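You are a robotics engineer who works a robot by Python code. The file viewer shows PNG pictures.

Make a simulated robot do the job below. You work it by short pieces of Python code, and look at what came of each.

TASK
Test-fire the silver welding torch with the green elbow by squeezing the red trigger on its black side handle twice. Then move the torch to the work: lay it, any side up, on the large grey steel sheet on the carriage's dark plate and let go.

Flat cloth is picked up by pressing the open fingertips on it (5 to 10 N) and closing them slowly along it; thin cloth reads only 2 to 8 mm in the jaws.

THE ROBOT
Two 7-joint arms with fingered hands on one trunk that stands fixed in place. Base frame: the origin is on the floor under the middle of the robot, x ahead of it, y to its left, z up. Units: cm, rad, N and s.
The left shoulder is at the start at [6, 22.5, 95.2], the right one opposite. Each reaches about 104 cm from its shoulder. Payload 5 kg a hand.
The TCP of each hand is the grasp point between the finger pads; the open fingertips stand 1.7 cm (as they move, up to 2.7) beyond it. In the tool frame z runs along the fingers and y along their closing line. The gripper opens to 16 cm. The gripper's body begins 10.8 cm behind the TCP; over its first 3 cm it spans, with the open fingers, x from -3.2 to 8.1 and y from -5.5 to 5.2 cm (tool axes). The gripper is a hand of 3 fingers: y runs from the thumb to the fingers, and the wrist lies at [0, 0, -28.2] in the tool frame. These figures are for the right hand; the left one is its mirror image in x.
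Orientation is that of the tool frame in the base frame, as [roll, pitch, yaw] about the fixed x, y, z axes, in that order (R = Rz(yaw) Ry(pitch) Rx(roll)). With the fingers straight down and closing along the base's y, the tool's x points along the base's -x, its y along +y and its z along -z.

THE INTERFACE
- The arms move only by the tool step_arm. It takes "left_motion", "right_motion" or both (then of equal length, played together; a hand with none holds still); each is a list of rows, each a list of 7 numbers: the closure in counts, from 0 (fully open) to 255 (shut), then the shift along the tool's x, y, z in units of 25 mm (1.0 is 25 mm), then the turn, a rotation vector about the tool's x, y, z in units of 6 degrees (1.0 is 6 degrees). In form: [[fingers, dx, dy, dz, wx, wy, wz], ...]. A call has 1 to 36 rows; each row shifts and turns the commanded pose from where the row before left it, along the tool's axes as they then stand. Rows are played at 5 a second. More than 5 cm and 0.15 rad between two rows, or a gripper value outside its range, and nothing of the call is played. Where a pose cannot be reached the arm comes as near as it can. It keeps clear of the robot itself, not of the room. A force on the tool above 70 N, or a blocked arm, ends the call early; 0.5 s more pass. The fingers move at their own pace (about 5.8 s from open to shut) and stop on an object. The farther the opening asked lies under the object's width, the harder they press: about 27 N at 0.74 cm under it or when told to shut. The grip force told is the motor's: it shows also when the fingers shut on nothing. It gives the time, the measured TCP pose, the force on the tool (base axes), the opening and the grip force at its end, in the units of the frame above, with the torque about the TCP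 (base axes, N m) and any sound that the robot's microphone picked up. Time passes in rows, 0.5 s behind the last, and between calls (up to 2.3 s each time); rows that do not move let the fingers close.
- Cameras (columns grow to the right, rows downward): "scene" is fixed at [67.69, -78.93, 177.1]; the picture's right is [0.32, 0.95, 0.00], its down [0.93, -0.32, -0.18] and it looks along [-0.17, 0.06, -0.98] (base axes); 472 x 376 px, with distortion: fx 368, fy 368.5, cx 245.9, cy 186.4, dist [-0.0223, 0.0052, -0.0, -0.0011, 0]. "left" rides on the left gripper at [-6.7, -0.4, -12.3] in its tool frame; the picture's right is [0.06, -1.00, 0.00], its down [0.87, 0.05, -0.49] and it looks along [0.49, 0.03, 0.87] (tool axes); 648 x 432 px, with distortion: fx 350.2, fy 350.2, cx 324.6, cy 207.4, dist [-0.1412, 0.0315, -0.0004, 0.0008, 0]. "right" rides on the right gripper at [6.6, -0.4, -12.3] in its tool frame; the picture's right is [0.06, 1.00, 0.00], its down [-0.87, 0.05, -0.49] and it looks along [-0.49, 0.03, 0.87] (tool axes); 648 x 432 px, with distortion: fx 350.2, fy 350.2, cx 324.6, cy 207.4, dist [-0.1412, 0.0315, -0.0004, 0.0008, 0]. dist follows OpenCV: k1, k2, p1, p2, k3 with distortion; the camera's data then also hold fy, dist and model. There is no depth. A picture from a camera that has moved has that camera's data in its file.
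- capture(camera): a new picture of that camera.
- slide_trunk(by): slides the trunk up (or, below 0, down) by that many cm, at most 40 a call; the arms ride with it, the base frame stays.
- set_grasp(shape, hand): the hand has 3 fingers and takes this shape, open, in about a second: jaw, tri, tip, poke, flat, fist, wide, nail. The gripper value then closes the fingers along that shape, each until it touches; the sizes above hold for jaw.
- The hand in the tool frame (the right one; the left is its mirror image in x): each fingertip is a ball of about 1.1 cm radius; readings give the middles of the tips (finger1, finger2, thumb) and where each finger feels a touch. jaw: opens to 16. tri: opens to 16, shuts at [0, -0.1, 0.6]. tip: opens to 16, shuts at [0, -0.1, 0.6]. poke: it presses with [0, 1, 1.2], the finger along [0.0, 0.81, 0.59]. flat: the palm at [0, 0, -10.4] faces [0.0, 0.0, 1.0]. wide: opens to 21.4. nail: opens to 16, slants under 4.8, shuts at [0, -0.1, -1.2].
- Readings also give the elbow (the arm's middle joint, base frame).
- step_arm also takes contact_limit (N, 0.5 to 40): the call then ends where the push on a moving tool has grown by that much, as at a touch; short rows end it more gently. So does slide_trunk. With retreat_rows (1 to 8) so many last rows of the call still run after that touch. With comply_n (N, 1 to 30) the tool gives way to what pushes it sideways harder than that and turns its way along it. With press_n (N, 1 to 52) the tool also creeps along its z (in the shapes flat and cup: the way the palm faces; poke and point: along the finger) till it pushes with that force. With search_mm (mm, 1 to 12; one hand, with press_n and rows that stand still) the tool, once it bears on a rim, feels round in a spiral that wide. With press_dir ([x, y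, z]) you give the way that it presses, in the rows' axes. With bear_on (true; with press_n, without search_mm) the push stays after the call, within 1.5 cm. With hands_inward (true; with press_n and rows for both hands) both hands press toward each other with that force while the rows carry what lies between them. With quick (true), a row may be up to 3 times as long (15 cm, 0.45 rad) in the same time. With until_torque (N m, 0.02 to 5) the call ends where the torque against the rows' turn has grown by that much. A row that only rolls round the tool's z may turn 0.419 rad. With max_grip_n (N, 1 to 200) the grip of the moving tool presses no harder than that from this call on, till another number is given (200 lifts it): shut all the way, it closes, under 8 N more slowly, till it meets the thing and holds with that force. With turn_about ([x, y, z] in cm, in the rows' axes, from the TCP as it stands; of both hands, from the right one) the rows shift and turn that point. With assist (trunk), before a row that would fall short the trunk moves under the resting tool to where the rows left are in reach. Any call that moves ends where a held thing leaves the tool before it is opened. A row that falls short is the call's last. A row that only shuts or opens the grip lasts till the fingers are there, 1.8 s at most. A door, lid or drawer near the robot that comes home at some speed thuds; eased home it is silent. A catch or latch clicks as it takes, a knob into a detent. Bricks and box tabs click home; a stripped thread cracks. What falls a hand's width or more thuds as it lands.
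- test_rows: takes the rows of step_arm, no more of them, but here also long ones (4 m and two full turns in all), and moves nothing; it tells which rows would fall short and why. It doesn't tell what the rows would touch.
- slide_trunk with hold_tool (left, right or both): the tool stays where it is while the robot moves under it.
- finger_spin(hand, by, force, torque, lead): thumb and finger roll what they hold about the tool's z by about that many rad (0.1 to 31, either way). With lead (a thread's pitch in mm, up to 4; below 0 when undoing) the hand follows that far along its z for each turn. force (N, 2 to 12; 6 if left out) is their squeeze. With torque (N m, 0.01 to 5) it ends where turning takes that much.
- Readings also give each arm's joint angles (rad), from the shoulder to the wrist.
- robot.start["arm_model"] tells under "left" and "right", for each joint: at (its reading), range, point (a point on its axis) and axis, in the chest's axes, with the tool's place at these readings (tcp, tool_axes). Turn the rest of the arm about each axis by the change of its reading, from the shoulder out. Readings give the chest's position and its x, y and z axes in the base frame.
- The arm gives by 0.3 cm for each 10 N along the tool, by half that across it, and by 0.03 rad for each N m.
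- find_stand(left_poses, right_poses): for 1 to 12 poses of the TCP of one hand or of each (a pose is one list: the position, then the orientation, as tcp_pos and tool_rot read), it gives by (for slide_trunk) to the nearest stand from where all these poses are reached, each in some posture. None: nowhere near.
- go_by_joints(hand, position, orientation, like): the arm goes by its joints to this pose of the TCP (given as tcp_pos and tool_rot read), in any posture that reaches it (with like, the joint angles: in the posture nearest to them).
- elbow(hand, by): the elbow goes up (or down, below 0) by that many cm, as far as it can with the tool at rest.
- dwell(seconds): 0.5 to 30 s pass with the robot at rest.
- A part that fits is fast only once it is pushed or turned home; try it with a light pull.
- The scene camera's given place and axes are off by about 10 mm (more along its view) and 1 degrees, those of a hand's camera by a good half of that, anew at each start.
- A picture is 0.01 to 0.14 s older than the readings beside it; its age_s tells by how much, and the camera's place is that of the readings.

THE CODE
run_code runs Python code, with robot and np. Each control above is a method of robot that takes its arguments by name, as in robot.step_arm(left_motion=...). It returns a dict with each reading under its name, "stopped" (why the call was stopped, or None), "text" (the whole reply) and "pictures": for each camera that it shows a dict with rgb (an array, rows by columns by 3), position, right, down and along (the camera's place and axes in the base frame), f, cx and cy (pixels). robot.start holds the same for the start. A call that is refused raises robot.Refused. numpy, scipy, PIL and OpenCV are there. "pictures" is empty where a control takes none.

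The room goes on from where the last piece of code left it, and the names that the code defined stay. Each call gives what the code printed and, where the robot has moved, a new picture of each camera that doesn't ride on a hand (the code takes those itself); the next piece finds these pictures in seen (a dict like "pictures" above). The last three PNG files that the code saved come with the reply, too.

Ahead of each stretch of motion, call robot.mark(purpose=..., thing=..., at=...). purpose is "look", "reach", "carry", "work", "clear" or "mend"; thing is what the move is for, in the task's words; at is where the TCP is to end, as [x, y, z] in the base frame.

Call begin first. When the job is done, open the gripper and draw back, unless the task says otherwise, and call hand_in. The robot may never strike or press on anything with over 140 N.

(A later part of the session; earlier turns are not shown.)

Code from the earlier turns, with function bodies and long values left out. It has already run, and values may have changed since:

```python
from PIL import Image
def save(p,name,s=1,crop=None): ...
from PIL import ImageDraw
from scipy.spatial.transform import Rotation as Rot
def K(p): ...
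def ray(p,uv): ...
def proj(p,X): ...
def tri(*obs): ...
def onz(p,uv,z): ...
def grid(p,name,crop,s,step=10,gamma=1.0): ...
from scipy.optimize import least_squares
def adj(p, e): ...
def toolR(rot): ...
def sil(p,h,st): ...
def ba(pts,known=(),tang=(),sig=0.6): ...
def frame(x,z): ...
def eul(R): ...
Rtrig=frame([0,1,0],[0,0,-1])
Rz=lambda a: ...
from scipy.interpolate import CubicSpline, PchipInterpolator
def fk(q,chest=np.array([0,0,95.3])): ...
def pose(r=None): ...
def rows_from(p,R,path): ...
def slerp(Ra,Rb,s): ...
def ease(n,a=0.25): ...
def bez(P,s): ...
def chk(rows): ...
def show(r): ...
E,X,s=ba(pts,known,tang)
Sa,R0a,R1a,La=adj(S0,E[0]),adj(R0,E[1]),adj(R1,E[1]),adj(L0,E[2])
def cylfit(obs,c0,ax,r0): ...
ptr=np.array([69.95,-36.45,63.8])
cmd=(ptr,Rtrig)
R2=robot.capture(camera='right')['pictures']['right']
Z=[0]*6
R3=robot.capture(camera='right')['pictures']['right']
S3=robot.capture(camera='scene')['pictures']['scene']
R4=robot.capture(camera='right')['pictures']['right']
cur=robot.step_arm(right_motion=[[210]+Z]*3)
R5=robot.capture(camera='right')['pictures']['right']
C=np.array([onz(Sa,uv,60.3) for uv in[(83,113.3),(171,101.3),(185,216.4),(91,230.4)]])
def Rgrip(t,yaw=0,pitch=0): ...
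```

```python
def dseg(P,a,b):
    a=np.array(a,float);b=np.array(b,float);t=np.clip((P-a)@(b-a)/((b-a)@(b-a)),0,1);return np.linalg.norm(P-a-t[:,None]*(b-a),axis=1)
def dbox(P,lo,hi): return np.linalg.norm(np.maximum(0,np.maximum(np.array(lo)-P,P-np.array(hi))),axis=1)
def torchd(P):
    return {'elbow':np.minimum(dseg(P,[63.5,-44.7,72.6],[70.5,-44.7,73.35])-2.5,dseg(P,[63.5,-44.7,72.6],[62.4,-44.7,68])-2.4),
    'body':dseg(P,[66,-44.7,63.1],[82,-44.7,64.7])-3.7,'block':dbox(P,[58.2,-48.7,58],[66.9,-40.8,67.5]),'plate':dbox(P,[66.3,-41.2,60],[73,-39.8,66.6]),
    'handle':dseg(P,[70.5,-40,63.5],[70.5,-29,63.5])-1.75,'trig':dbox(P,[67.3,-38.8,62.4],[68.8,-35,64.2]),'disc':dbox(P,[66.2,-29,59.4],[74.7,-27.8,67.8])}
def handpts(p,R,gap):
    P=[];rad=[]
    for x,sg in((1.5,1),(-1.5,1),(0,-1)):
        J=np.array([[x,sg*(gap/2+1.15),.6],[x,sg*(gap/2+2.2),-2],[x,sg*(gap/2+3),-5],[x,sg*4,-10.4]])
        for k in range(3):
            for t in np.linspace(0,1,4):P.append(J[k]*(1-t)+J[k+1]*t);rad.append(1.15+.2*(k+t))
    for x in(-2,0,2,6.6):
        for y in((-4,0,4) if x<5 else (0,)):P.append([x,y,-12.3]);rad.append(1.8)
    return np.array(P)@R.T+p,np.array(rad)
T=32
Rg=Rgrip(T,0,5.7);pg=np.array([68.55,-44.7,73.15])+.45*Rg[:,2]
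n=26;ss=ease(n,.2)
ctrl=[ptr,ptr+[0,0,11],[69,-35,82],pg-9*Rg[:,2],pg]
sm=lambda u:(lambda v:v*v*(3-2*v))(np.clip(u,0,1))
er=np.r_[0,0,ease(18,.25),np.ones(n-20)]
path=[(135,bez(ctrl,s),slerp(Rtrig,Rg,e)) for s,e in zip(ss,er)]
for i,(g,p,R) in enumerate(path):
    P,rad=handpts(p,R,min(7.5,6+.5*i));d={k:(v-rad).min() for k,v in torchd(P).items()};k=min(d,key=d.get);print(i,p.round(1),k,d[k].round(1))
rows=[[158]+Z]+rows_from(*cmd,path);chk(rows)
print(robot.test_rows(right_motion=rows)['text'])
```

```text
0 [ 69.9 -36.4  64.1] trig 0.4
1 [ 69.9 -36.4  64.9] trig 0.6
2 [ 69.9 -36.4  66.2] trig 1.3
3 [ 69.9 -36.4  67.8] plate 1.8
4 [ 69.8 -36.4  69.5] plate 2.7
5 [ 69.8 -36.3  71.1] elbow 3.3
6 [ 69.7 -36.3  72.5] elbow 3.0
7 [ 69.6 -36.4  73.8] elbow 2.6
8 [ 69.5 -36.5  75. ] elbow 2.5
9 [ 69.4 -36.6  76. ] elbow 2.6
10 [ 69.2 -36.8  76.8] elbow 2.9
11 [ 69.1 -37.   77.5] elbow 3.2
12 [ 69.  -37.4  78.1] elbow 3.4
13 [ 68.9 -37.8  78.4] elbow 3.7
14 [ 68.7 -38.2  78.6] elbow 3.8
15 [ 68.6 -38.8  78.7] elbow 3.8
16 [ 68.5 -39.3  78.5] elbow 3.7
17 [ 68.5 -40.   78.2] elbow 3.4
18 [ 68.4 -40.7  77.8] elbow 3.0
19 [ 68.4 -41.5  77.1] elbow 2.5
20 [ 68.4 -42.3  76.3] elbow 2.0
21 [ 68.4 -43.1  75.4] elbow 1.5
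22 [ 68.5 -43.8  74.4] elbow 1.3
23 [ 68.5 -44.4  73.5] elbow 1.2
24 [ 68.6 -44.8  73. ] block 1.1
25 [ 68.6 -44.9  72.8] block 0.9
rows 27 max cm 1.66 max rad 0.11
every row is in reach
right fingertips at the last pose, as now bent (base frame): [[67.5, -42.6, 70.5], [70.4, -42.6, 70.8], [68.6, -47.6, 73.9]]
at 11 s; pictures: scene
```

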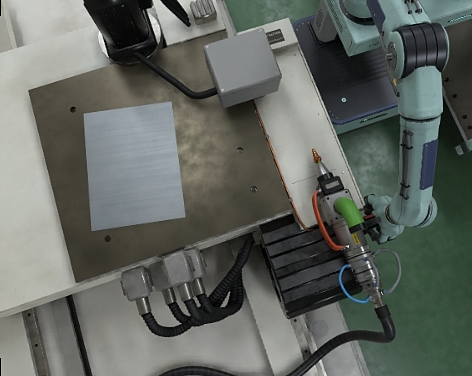

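```python
robot.mark(purpose='reach',thing='silver welding torch, by its green elbow',at=[float(x) for x in pg])
cur=robot.step_arm(right_motion=rows);show(cur);cmd=(pg,Rg);print(pg,eul(Rg))
R6=robot.capture(camera='right')['pictures']['right'];R6['cam']=1;save(R6,'r6.png',2)
```

```text
t: 17.8
right_tcp_pos: [68.76, -44.71, 72.66]
right_tool_rot: [-2.589, 0.095, 3.141]
right_force: [-0.4, -0.3, -0.5]
right_moment: [0.0, -0.01, -0.01]
right_finger_gap: 7.47
right_grasp_force: 0.1
right_shape: jaw
right_fingertips: [[1.49, 4.77, 0.56], [-1.5, 4.74, 0.63], [-0.03, -4.9, 0.56]]
right_joint angles: [-0.106, 0.845, -0.34, 1.489, -1.168, 0.993, -1.297]
right_elbow: [38.5, -28.79, 118.47]
right joints allow a turn about the tool's z of: [5.236, -1.745]
trunk travel left (down, up): [-34.0, 25.0]
chest position: [-0.03, -0.06, 95.37]
[ 68.58790257 -44.93846367  72.77026526] [-2.5830872929516078, 0.09948376736367681, -3.141592653589793]
at 18 s; pictures: scene, r6.png
```

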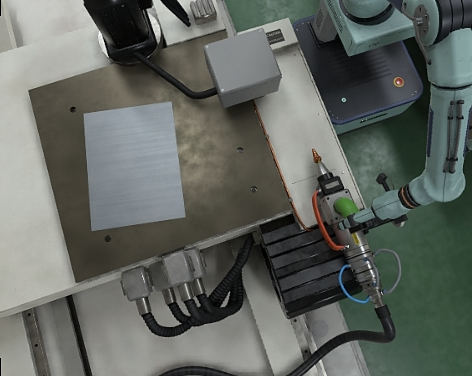

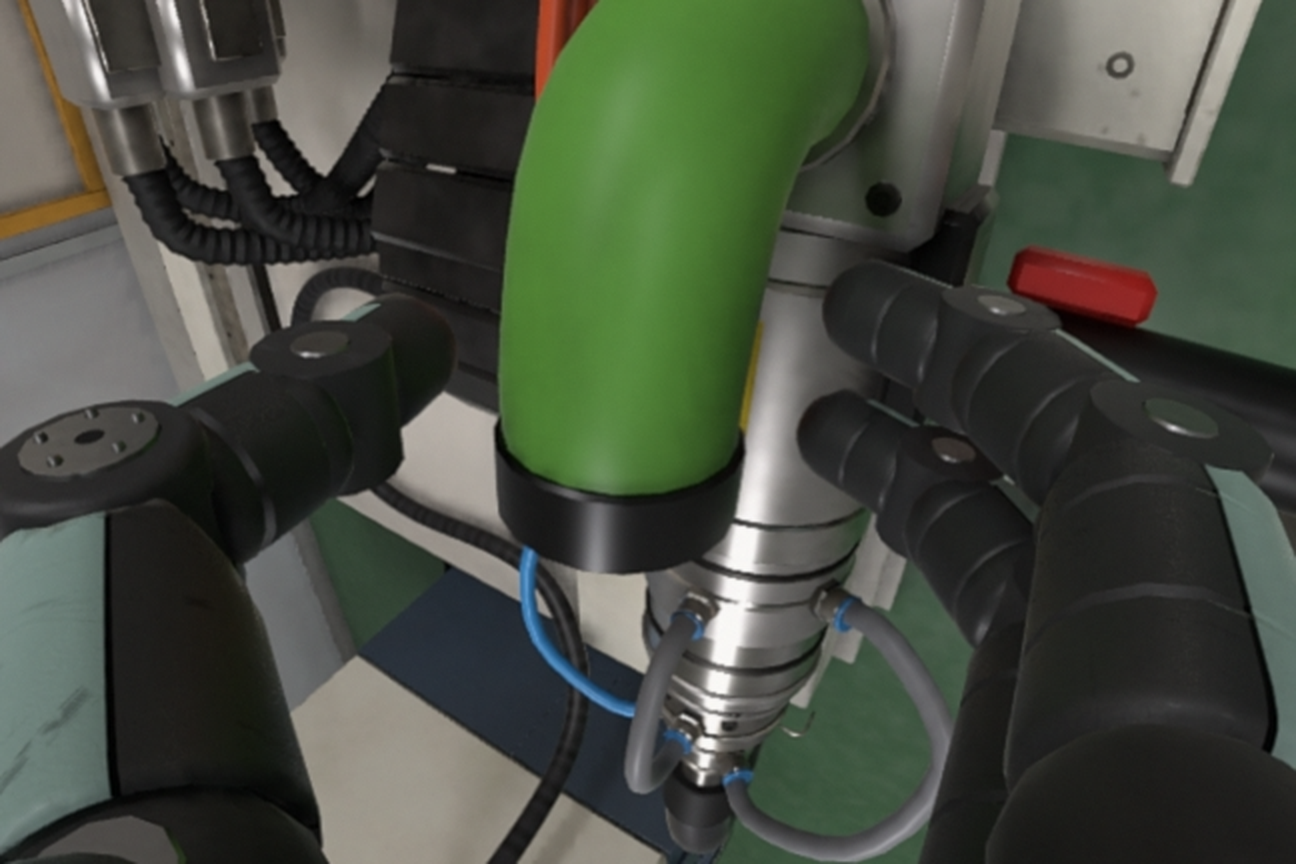

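```python
pg2=pg-0.15*Rg[:,1]
rows=rows_from(*cmd,[(255,pg2,Rg)])+[[255]+Z]*5
cur=robot.step_arm(right_motion=rows);show(cur);cmd=(pg2,Rg)
R7=robot.capture(camera='right')['pictures']['right'];R7['cam']=1;save(R7,'r7.png',2);st7=cur
```

```text
t: 19.5
right_tcp_pos: [68.74, -44.93, 72.67]
right_tool_rot: [-2.589, 0.096, 3.141]
right_force: [0.9, -1.9, 0.4]
right_mean force: [-0.28, 0.05, -0.07]
right_moment: [0.03, 0.0, 0.01]
right_finger_gap: 4.12
right_grasp_force: 27.4
right_shape: jaw
right_fingertips: [[1.5, 3.12, 0.72], [-1.53, 3.15, 0.7], [0.0, -3.28, 0.44]]
right_touch: [[1.63, 2.3, 0.39], [-1.49, 2.41, 0.53], [-0.04, -2.39, 0.26]]
right_joint angles: [-0.105, 0.843, -0.34, 1.487, -1.168, 0.995, -1.3]
right_elbow: [38.69, -28.47, 118.42]
right joints allow a turn about the tool's z of: [5.236, -1.745]
trunk travel left (down, up): [-34.0, 25.0]
chest position: [-0.03, -0.07, 95.37]
at 20 s; pictures: scene, r7.png
```

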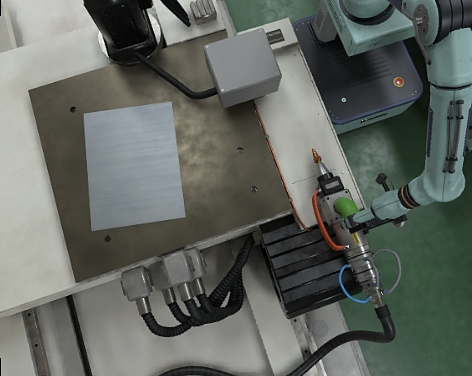

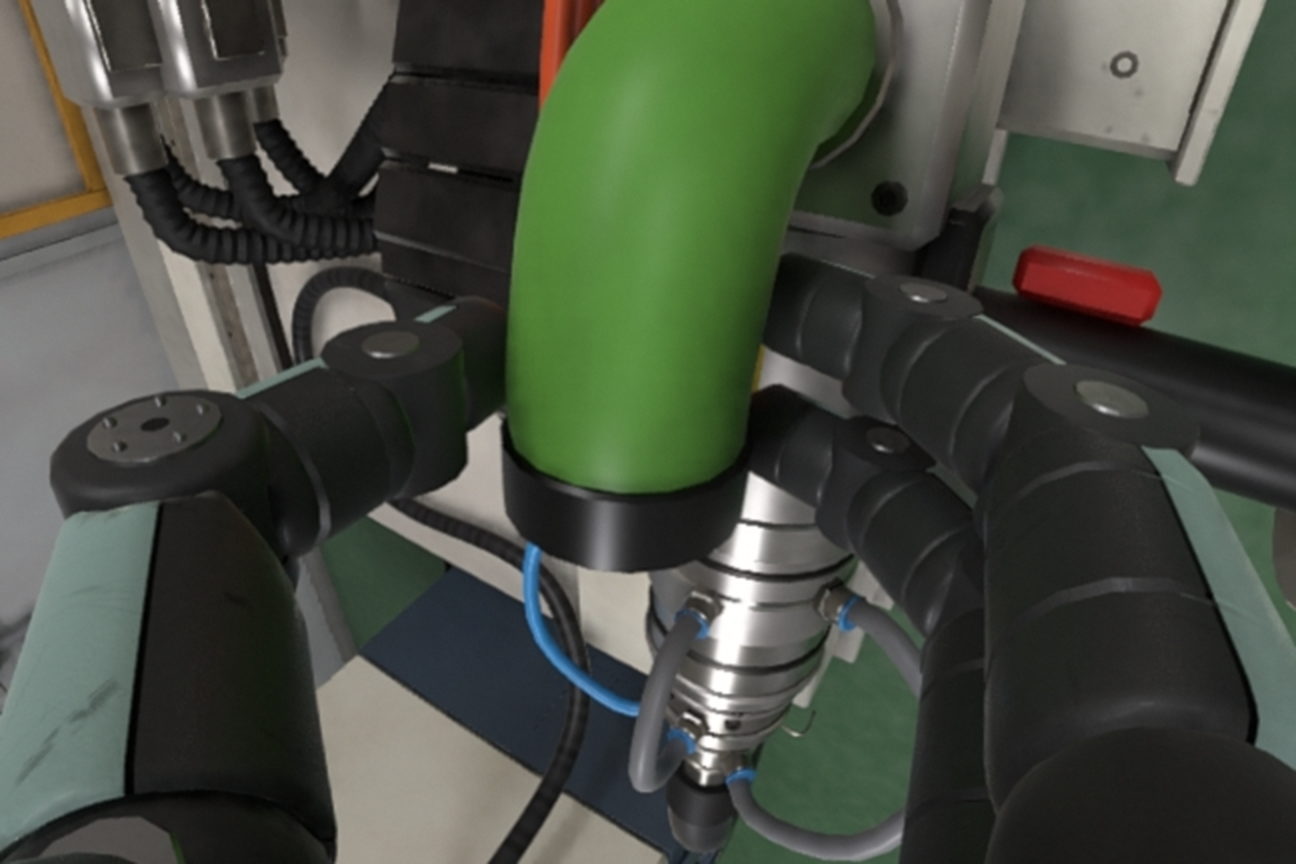

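```python
robot.mark(purpose='carry',thing='silver welding torch to the grey steel sheet',at=[28.5,-104.5,73.5])
path=[(255,pg2+[0,0,3*s],Rg) for s in ease(6,.4)]
cur=robot.step_arm(right_motion=rows_from(*cmd,path));show(cur);cmd=path[-1][1:]
R8=robot.capture(camera='right')['pictures']['right'];R8['cam']=1;save(R8,'r8.png',2);st8=cur
L8=robot.capture(camera='left')['pictures']['left'];grid(L8,'c.png',(450,0,648,190),5,gamma=.7)
```

```text
t: 21.8
right_tcp_pos: [69.05, -45.26, 77.48]
right_tool_rot: [-2.584, 0.106, 3.139]
right_force: [-3.2, -1.0, 5.3]
right_moment: [0.05, 0.09, 0.02]
right_finger_gap: 0.67
right_grasp_force: 0.1
right_shape: jaw
right_fingertips: [[1.47, 0.55, 0.27], [-1.56, 1.31, 0.64], [0.05, -1.52, 0.49]]
right_touch: [[1.34, 1.49, 0.98], -, -]
right_joint angles: [-0.129, 0.78, -0.342, 1.47, -1.159, 1.065, -1.384]
right_elbow: [37.07, -28.63, 120.67]
right joints allow a turn about the tool's z of: [5.411, -1.571]
trunk travel left (down, up): [-34.1, 24.9]
chest position: [-0.06, -0.05, 95.36]
stopped in row 6 (right hand): the held thing left the tool; the commanded pose is now the measured one
at 23 s; pictures: scene, r8.png, c.png
```

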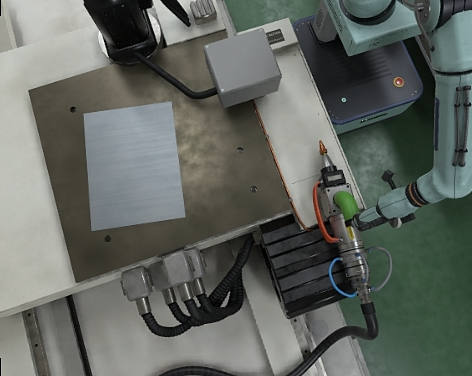

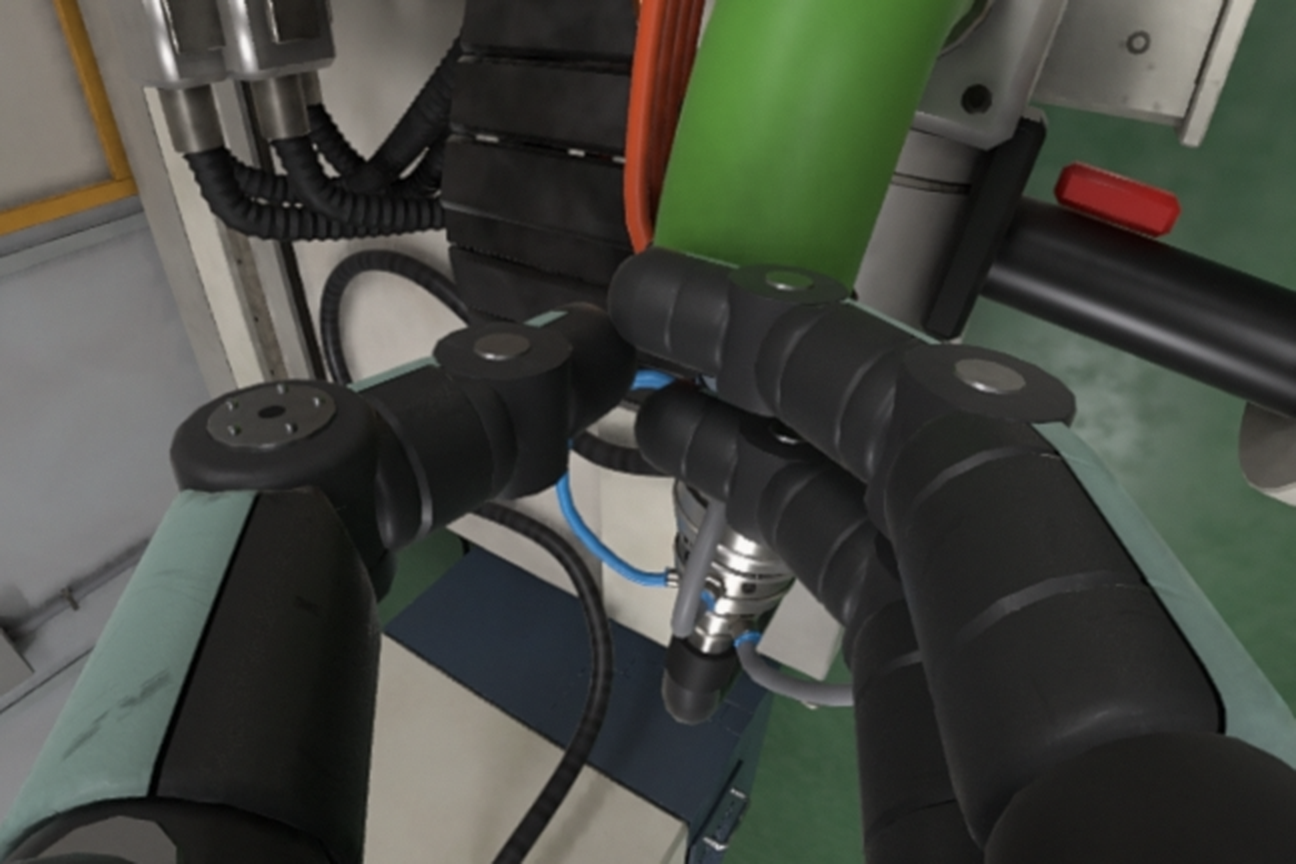

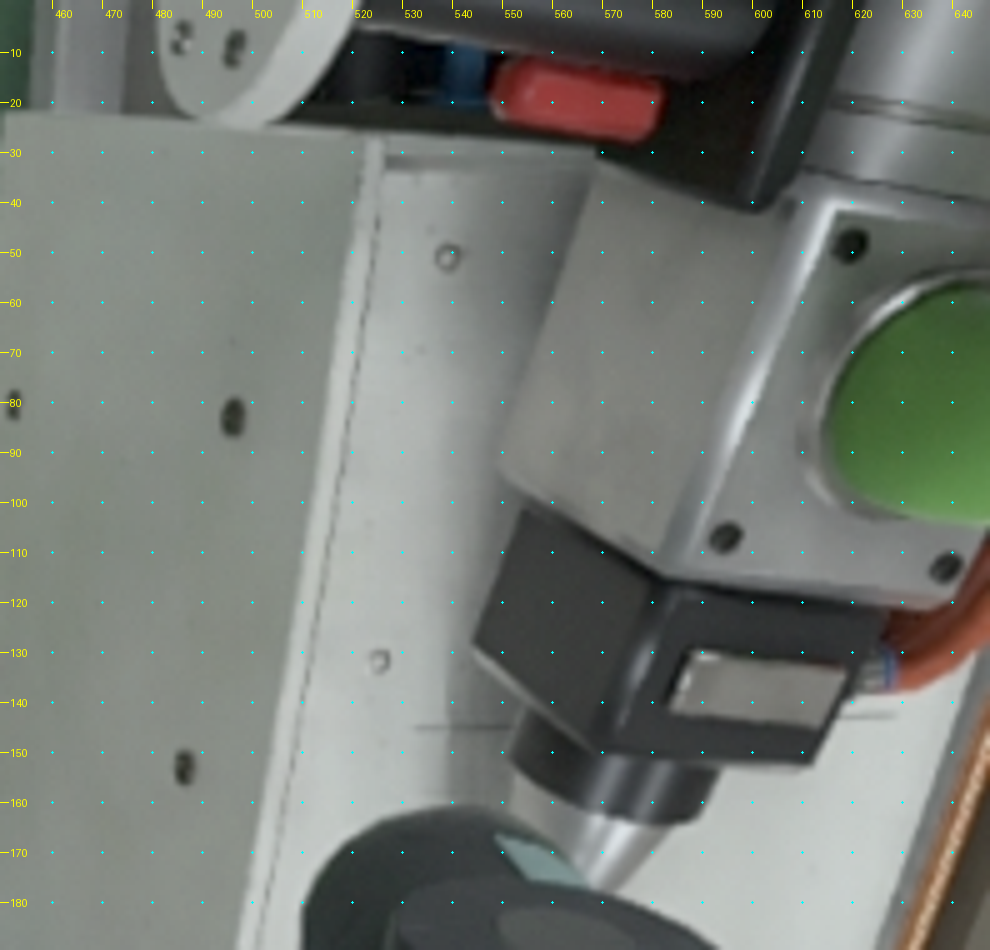

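```python
S8=robot.capture(camera='scene')['pictures']['scene'];S8['cam']=0
def avg(cam,n=8):
    ps=[robot.capture(camera=cam)['pictures'][cam] for _ in range(n)]
    p=dict(ps[-1]);p['rgb']=np.mean([q['rgb'].astype(float) for q in ps],0).round().astype(np.uint8);return p
r=robot.capture(camera='right');print(r['text'][:1500])
R8=r['pictures']['right'];L8=robot.capture(camera='left')['pictures']['left']
grid(S8,'a.png',(290,130,420,345),6,gamma=.6)
grid(R8,'b.png',(300,0,648,380),3,20,gamma=.6)
grid(L8,'c.png',(450,0,648,190),5,gamma=.7)
```

```text
taken
at 23 s; pictures: a.png, b.png, c.png
```

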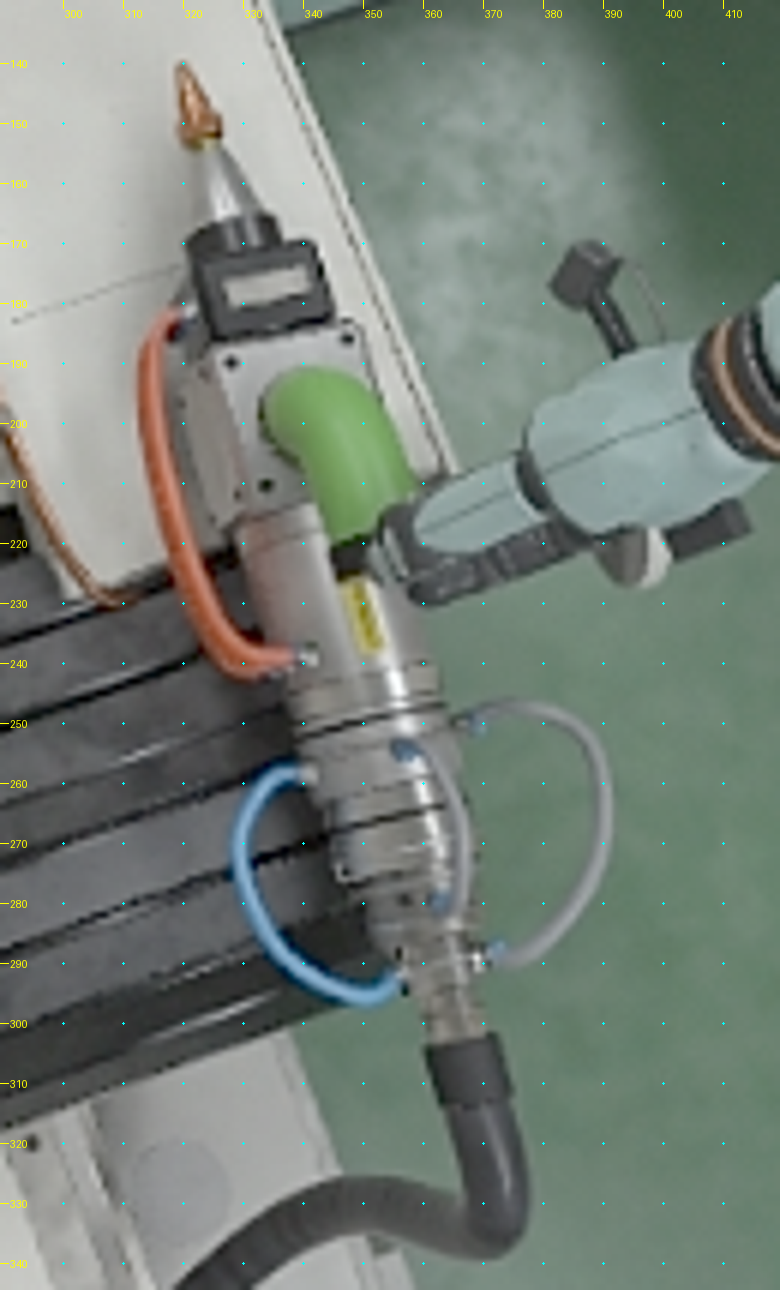

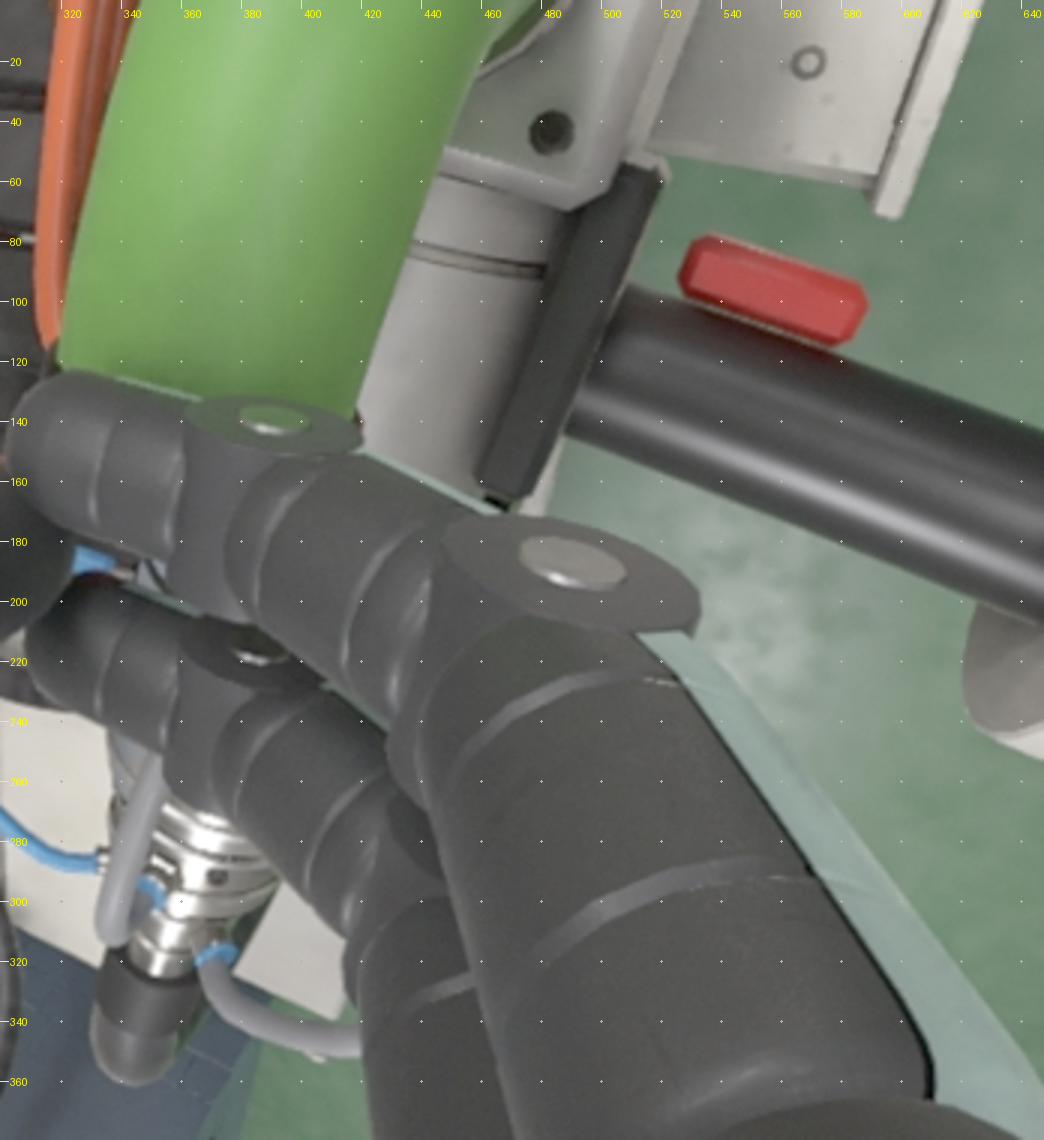

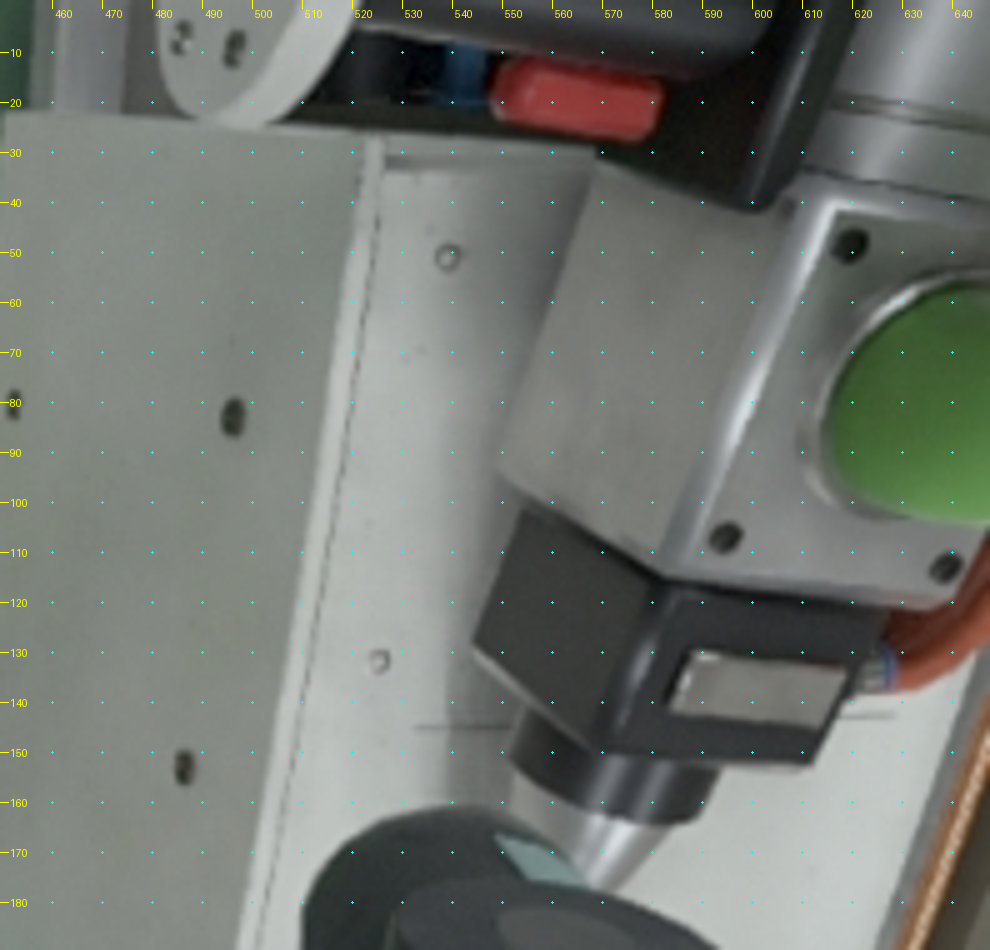

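```python
def fitpose(obs,x0=None):
    c=np.array([70,-44.7,63.5])
    def f(x):
        R=Rot.from_rotvec(x[3:]).as_matrix()
        return np.concatenate([proj(p,R@(X[k]-c)+c+x[:3])[0]-uv for p,k,uv in obs])
    s=least_squares(f,np.zeros(6) if x0 is None else x0,loss='soft_l1');R=Rot.from_rotvec(s.x[3:]).as_matrix()
    print('shift',s.x[:3].round(2),'rpy',Rot.from_matrix(R).as_euler('xyz',degrees=True).round(1),'res',np.linalg.norm(s.fun.reshape(-1,2),axis=1).round(1))
    return R,c+s.x[:3]-R@c
S8a,R8a,L8a=adj(S8,E[0]),adj(R8,E[1]),adj(L8,E[2])
obs=[(S8a,'tip',(319.7,140)),(S8a,'screw_near_left',(347.3,185.8)),(S8a,'screw_near_right',(328,189.7)),(S8a,'screw_far_right',(333.8,210.2)),(S8a,'label',(334,177)),(S8a,'greyfit1',(368.5,250)),(S8a,'greyfit2',(372,288)),(S8a,'bluefit1',(338.5,258)),(S8a,'bluefit2',(355,293)),
(R8a,'screw_far_left',(483.5,43.8)),(R8a,'trigger',(557,96)),(R8a,'greyfit2',(372,319)),(R8a,'bluefit2',(332,287)),
(L8a,'screw_far_left',(619.8,48.3)),(L8a,'screw_near_left',(594.7,107)),(L8a,'screw_near_right',(638.7,113)),(L8a,'label',(601,137)),(L8a,'trigger',(565,19.3))]
RT,tT=fitpose(obs)
print(proj(R8a,X['rivet2']),(569,20.5))
R6a=adj(R6,E[1])
for k,uv in(('screw_far_left',(441.5,99.5)),('rivet2',(560,32)),('greyfit1',(422,306)),('greyfit2',(369,388))):print(k,proj(R6a,X[k]),uv)
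print('body',cylfit([(R1a,(380,165.5)),(R1a,(385,263)),(Sa,(339,241)),(Sa,(366,238)),(R6a,(433,255))],np.array([75.,-44.7,64]),[1,0,.1],3.7))
for n,o in{'topfit1':[(Sa,(365,259)),(R6a,(346,312))],'topfit2':[(Sa,(374,284)),(R6a,(339,370))],'boot':[(Sa,(381,308)),(R6a,(349,396))],
 'c1':[(Sa,(186,300)),(R6a,(116,79)),(R1a,(325,414))],'c2':[(Sa,(146,313)),(R6a,(71,86))]}.items():print(n,tri(*o))
for uv in[(405,200),(427,200),(435,195),(281,200),(312,235),(389,242)]:print(uv,onz(R1a,uv,67.3))
grid(R6,'a.png',(280,200,500,432),5,10,gamma=.7)
```

```text
shift [-2.1  -0.49 -0.29] rpy [ 0.3  1.  -7.3] res [0.6 1.1 1.  0.8 1.  1.3 0.4 0.8 1.1 2.5 2.  1.3 1.6 1.2 0.5 1.5 1.1 1.2]
[[571.88446957  23.86511641]] (569, 20.5)
screw_far_left [[444.06965598 100.19229223]] (441.5, 99.5)
rivet2 [[563.24838991  32.34106316]] (560, 32)
greyfit1 [[422.20687021 309.00404169]] (422, 306)
greyfit2 [[370.22371932 390.67351658]] (369, 388)
body (array([ 74.96, -44.47,  64.43]), np.float64(3.86), array([ 0.08, -0.03,  0.02,  0.11, -0.19]))
topfit1 (array([ 79.67, -44.48,  69.24]), [0.02, 0.02])
topfit2 (array([ 87.11, -44.62,  69.13]), [0.03, 0.03])
boot (array([ 94.52, -44.38,  67.02]), [0.24, 0.24])
c1 (array([  75.26, -100.05,   50.81]), [0.44, 0.74, 0.3])
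c2 (array([  76.16, -112.6 ,   53.85]), [1.81, 1.81])
(405, 200) [ 75.86 -41.48  67.3 ]
(427, 200) [ 77.43 -41.36  67.3 ]
(435, 195) [ 77.92 -40.92  67.3 ]
(281, 200) [ 67.21 -42.13  67.3 ]
(312, 235) [ 69.54 -44.9   67.3 ]
(389, 242) [ 75.34 -45.12  67.3 ]
at 23 s; pictures: a.png
```

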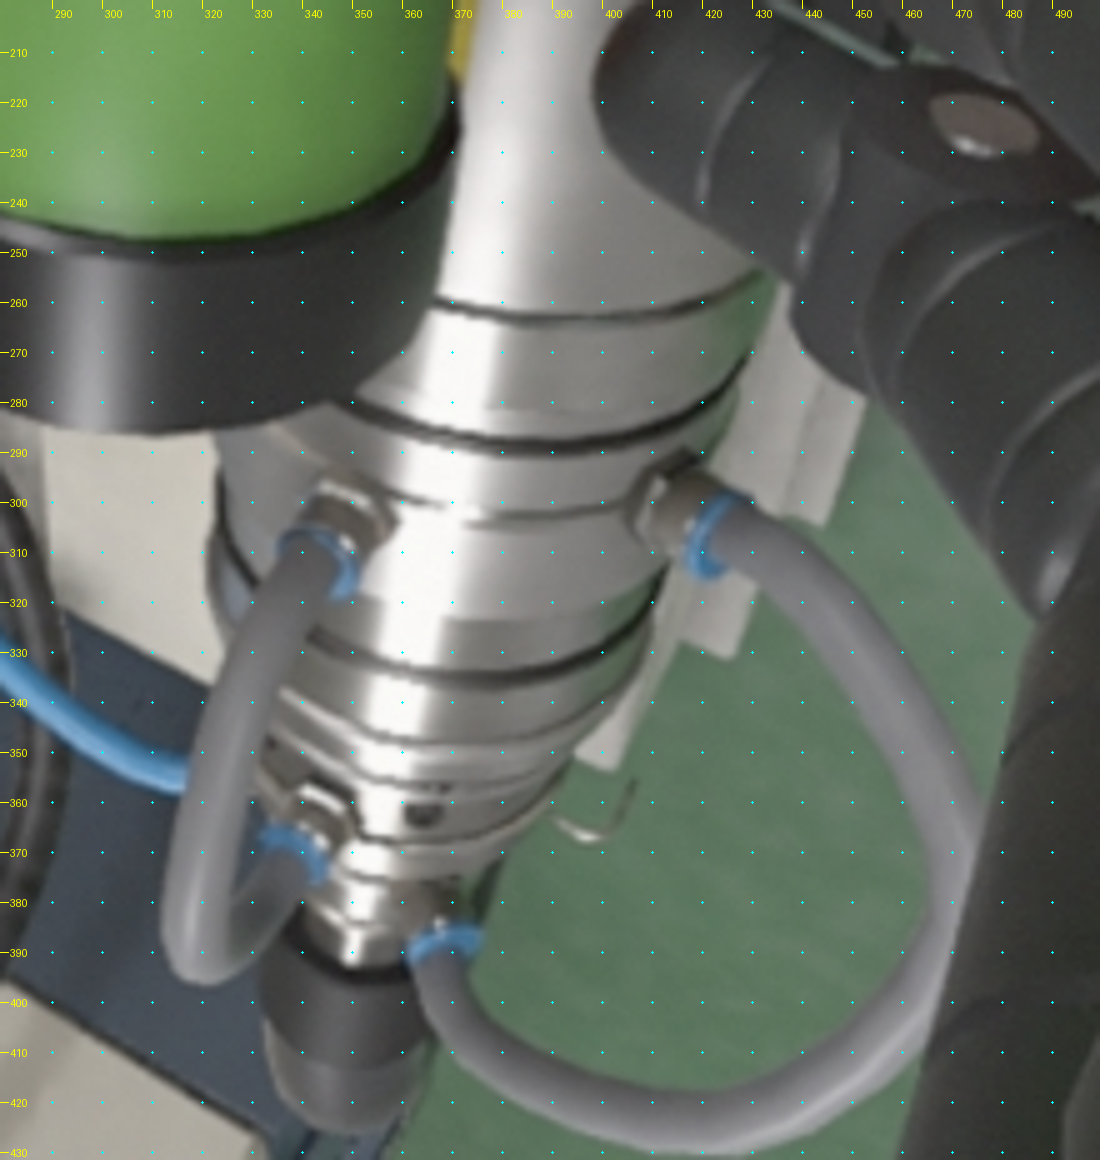

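```python
def tooled(p,st):
    P,R=pose(st);q=dict(p);q['position']=R.T@(p['position']-P)
    for k in('right','down','along'):q[k]=R.T@p[k]
    return q
CT=tooled(adj(R7,E[1]),st7);print(CT['position'])
def onx(uv,x):
    o,d=ray(CT,(uv[0]/2-.25,uv[1]/2-.25));return (o+d*(x-o[0])/d[0]).round(2)
for x in(2.6,2.8,3.0):print(x,onx((923,292),x),onx((886,441),x-3))
data={16:[(1126,328),(1207,427),(157,336),(100,435)],9.36:[(1040,311),(1208,427),(281,342),(65,442)],7.47:[(1002,304),(1180,417),(320,345),(89,437)],6.47:[(977,300),(1162,411),(344,345),(109,432)],4.12:[(923,292),(1113,397),(391,344),(155,425)],.67:[(789,280),(989,376),(502,346),(271,412)]}
for g,u in data.items():print(g,onx(u[0],2.8),onx(u[1],2.9),onx(u[2],1.35),onx(u[3],1.5))
print('f distal knuckle',onx((866,290),2.7),onx((982,305),2.7),'mid',onx((1023,380),2.8),onx((1198,432),2.8))
print('t distal knuckle',onx((322,352),1.3),onx((462,340),1.3))
grid(R7,'a.png',(340,100,648,432),4,20,gamma=.5)
```

```text
[  6.39471978  -0.32072046 -12.55378341]
2.6 [ 2.6   5.05 -0.72] [-0.4   4.98 -1.02]
2.8 [ 2.8   4.76 -1.35] [-0.2   4.82 -1.36]
3.0 [ 3.    4.48 -1.97] [ 0.    4.66 -1.7 ]
16 [ 2.8   8.19 -2.2 ] [ 2.9   6.9  -5.84] [ 1.35 -8.49 -1.93] [ 1.5  -7.12 -5.35]
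9.36 [ 2.8   6.76 -1.77] [ 2.9   6.91 -5.84] [ 1.35 -6.17 -1.91] [ 1.5  -7.48 -5.57]
7.47 [ 2.8   6.13 -1.59] [ 2.9   6.66 -5.62] [ 1.35 -5.45 -1.95] [ 1.5  -7.24 -5.41]
6.47 [ 2.8   5.7  -1.51] [ 2.9   6.48 -5.49] [ 1.35 -5.05 -1.89] [ 1.5  -7.04 -5.26]
4.12 [ 2.8   4.76 -1.35] [ 2.9   5.95 -5.19] [ 1.35 -4.27 -1.75] [ 1.5  -6.52 -5.01]
0.67 [ 2.8   2.4  -1.33] [ 2.9   4.35 -4.85] [ 1.35 -2.38 -1.57] [ 1.5  -5.1  -4.48]
f distal knuckle [ 2.7   3.8  -1.21] [ 2.7   5.85 -1.45] mid [ 2.8   4.96 -4.67] [ 2.8   6.84 -5.8 ]
t distal knuckle [ 1.3  -5.36 -2.11] [ 1.3  -3.14 -1.31]
at 23 s; pictures: a.png
```

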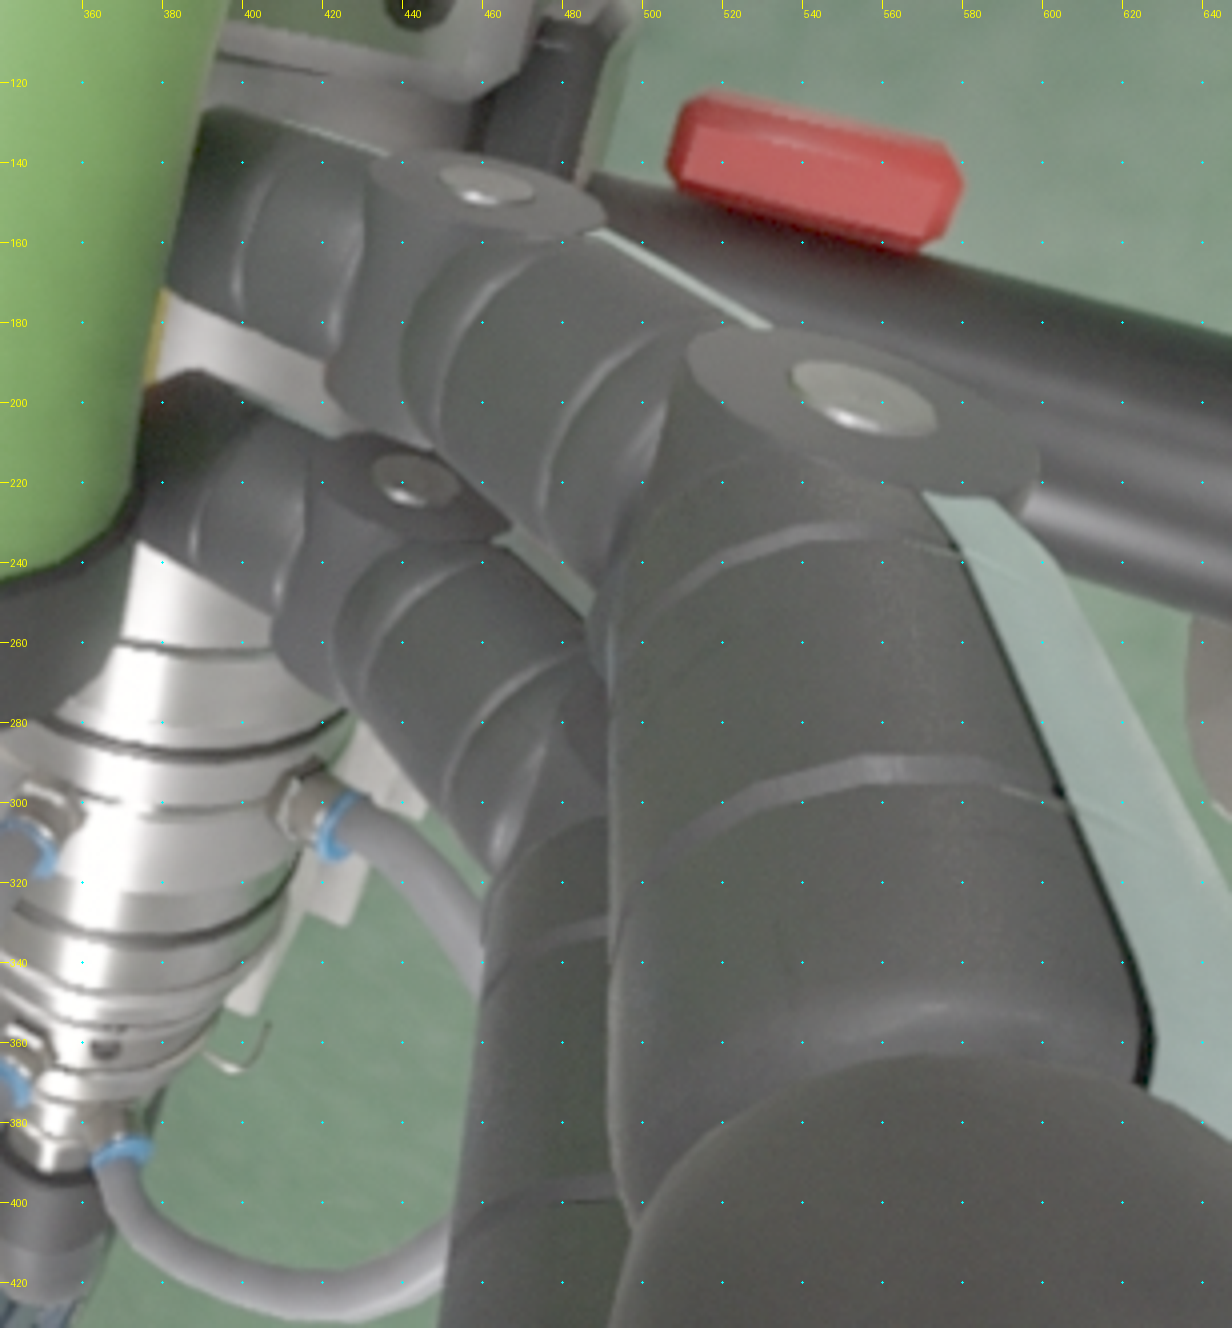

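```python
ce=RT@np.array([68.3,-44.68,73.13])+tT
Rh=RT@Rgrip(45,0,5.7)
print(ce,eul(Rh))
p8,R8t=pose(st8)
c_now=R8t.T@(ce-p8);print('elbow in tool',c_now)
def at(c,R,ce): return ce-R@np.array(c,float)
n=14;ss=ease(n,.2)
path=[]
for i,s in enumerate(ss):
    R=slerp(R8t,Rh,s);c=bez([c_now,c_now+[0,0.8,3.5],[0,0.2,6.5],[0,0,3.0]],s)
    path.append((255 if i<1 else 150,at(c,R,ce),R));print(i,c.round(1))
rows=rows_from(p8,R8t,path);chk(rows)
ph=at([0,.35,-2.7],Rh,ce)
Rp=Rgrip(45,-10.5,0)
ext=[(255,ph,Rh),(255,ph+[0,0,5],Rh),(255,ph+[0,-3,12],Rh),(255,[60,-70,87],slerp(Rh,Rp,.4)),(255,[48,-92,85],slerp(Rh,Rp,.75)),(255,[27,-107,79],Rp),(255,[27,-107,72],Rp)]
print(robot.test_rows(right_motion=rows_from(p8,R8t,path+ext))['text'])
print('wrist',path[-1][1]-28.2*Rh[:,2],ph-28.2*Rh[:,2])
```

```text
[ 66.38492366 -45.02476918  72.86796149] [-2.3613481290330958, 0.08134210067990644, 3.0144470477636824]
elbow in tool [3.13867659 2.4712404  3.53136586]
0 [3.1 2.5 3.8]
1 [3.1 2.6 4.3]
2 [2.9 2.6 5. ]
3 [2.6 2.4 5.4]
4 [2.3 2.2 5.7]
5 [2.  1.9 5.9]
6 [1.6 1.6 5.9]
7 [1.2 1.3 5.8]
8 [0.8 0.9 5.5]
9 [0.5 0.6 5.1]
10 [0.2 0.3 4.5]
11 [0.1 0.1 3.8]
12 [0.  0.  3.2]
13 [0. 0. 3.]
rows 14 max cm 0.74 max rad 0.022
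every row is in reach
right fingertips at the last pose, as now bent (base frame): [[25.5, -106.6, 71.0], [28.5, -107.0, 70.7], [26.8, -107.8, 71.8]]
wrist [ 67.38073035 -23.02572093  94.96977691] [ 67.14741703 -27.28899264  91.1773398 ]
at 23 s; pictures: scene
```

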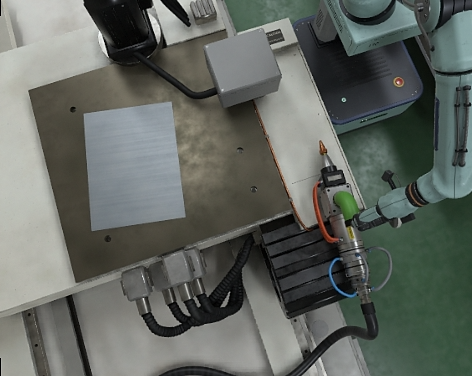

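```python
robot.mark(purpose='mend',thing='silver welding torch, by its green elbow',at=[float(x) for x in ph])
dl=np.diff(np.r_[0,ease(9,.3)])*13/2.5
lrows=[[0,0,float(d),0,0,0,0] for d in dl]+[[0]+Z]*(len(rows)-9)
cur=robot.step_arm(right_motion=rows,left_motion=lrows);show(cur);print(cur['left_tcp_pos'],cur['left_force']);cmd=path[-1][1:];print(cmd[0],eul(cmd[1]))
R9=robot.capture(camera='right')['pictures']['right'];st9=cur
R9a=adj(R9,E[1])
def overlay(p,RT,tT,name,s=2):
    im=Image.fromarray(p['rgb']).resize((p['rgb'].shape[1]*s,p['rgb'].shape[0]*s),Image.LANCZOS);d=ImageDraw.Draw(im)
    P=[X[k] for k in X if k.startswith(('screw','label','tip','trigger','disc','blue','grey','orange'))]
    a=np.linspace(0,2*np.pi,36)
    for x0,r in((66,2.38),(69.5,2.55),(71.4,2.55)):
        P+=[np.array([x0-.1*r*np.sin(t),-44.68+r*np.cos(t),73.1+.1*(x0-68)+r*np.sin(t)]) for t in a]
    for u,v in proj(p,np.array(P)@RT.T+tT):
        u=(u+.5)*s;v=(v+.5)*s;d.ellipse([u-2,v-2,u+2,v+2],fill='magenta')
    im.save(name)
overlay(R9a,RT,tT,'r9.png')
```

```text
t: 26.1
right_tcp_pos: [66.49, -42.67, 74.42]
right_tool_rot: [-2.365, 0.077, 3.019]
right_force: [0.5, 0.5, -0.3]
right_moment: [-0.01, 0.02, 0.0]
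right_finger_gap: 6.64
right_grasp_force: 0.1
right_shape: jaw
right_fingertips: [[1.48, 4.41, 0.62], [-1.5, 4.26, 0.53], [0.04, -4.52, 0.52]]
right_joint angles: [-0.272, 0.951, -0.459, 1.47, -1.262, 1.229, -1.164]
right_elbow: [40.05, -22.39, 117.2]
left joints allow a turn about the tool's z of: [4.887, -3.142]
right joints allow a turn about the tool's z of: [5.585, -1.745]
trunk travel left (down, up): [-34.1, 24.9]
chest position: [-0.04, -0.07, 95.37]
[60.61, 2.87, 91.69] [0.4, -0.4, -0.1]
[ 66.4806743  -42.90947608  74.99313605] [-2.3613481290330958, 0.08134210067990644, 3.0144470477636824]
at 26 s; pictures: scene, r9.png
```

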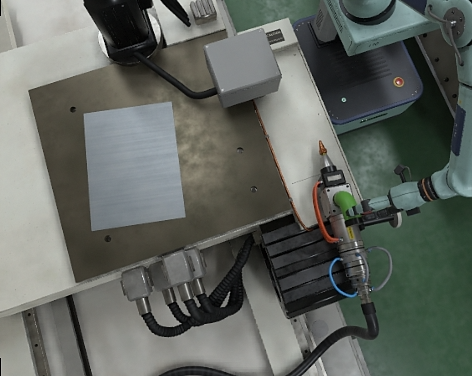

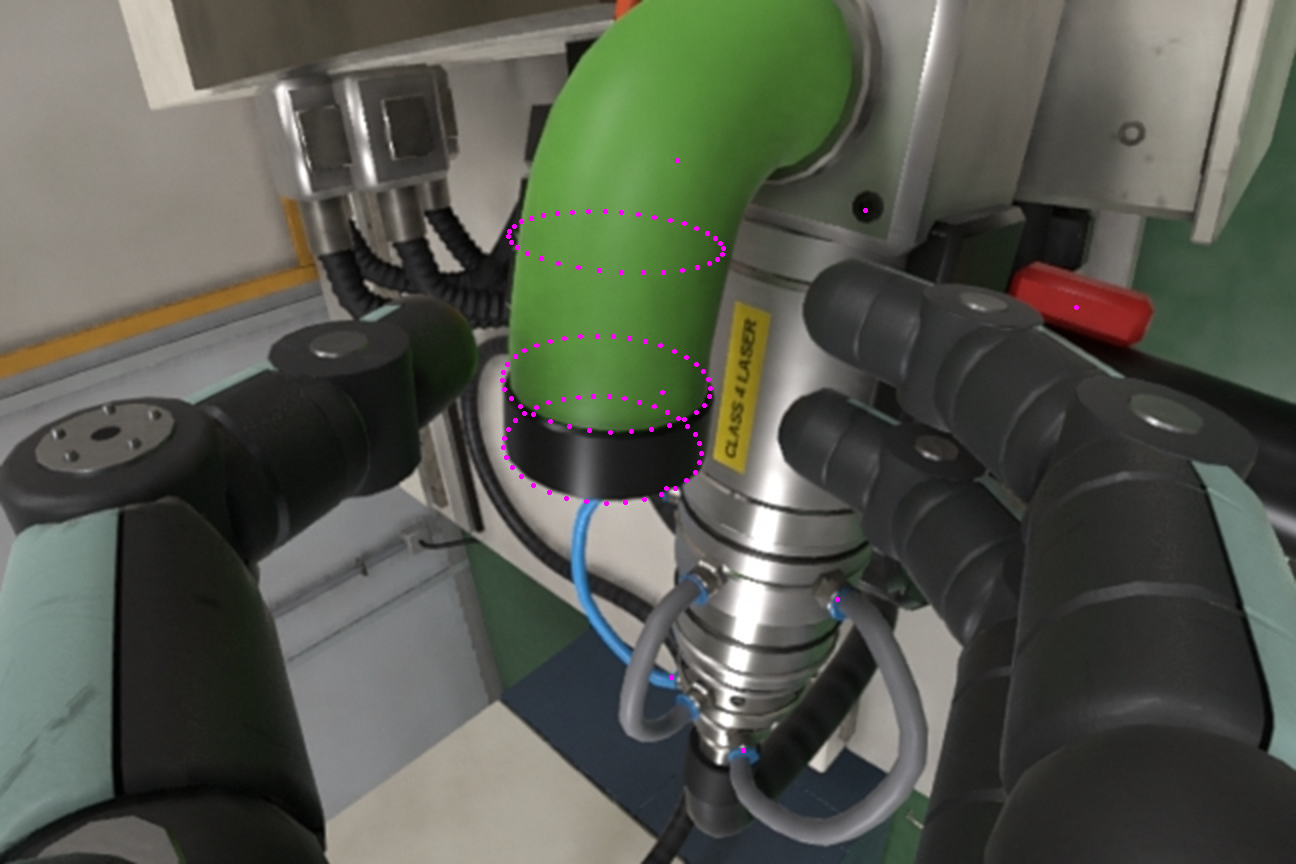

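```python
cmd=pose(st9);c0=Rh.T@(ce-cmd[0]);print(c0)
tk=[0,3,5,8,11,13]
ck=np.array([c0,[0,.15,.7],[0,.45,-.9],[0,.55,-2.1],[0,.45,-2.6],[0,.35,-2.75]])
f=PchipInterpolator(tk,ck)
path=[]
for i in range(1,14):
    g=150 if i<5 else min(255,150+(i-4)*9)
    path.append((g,at(f(i),Rh,ce),slerp(cmd[1],Rh,min(1,i/3))))
rows=rows_from(*cmd,path)+[[255]+Z]*3;chk(rows)
cur=robot.step_arm(right_motion=rows);show(cur);cmd=path[-1][1:];print(cmd[0],eul(cmd[1]))
R10=robot.capture(camera='right')['pictures']['right'];st10=cur
overlay(adj(R10,E[1]),RT,tT,'r10.png')
```

```text
[-0.06761482 -0.57030655  2.76314697]
rows 16 max cm 0.87 max rad 0.002
t: 30.2
right_tcp_pos: [66.31, -47.24, 71.01]
right_tool_rot: [-2.355, 0.083, 3.011]
right_force: [2.4, -0.9, 0.1]
right_mean force: [2.24, -1.64, -0.15]
right_moment: [-0.03, -0.01, -0.11]
right_finger_gap: 1.46
right_grasp_force: 27.1
right_shape: jaw
right_fingertips: [[1.5, 1.15, 0.4], [-1.48, 1.28, 0.23], [0.04, -1.04, 0.0]]
right_touch: [[1.85, 2.95, -2.21], [-1.49, 2.92, -2.19], [0.04, -1.6, -2.4]]
right_joint angles: [-0.194, 0.991, -0.475, 1.459, -1.276, 1.138, -1.112]
right_elbow: [41.45, -24.29, 114.89]
right joints allow a turn about the tool's z of: [5.585, -1.92]
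trunk travel left (down, up): [-34.1, 24.9]
chest position: [0.01, -0.08, 95.36]
[ 66.24576513 -47.20800268  71.16527936] [-2.3613481290330958, 0.08134210067990644, 3.0144470477636824]
at 30 s; pictures: scene, r10.png
```

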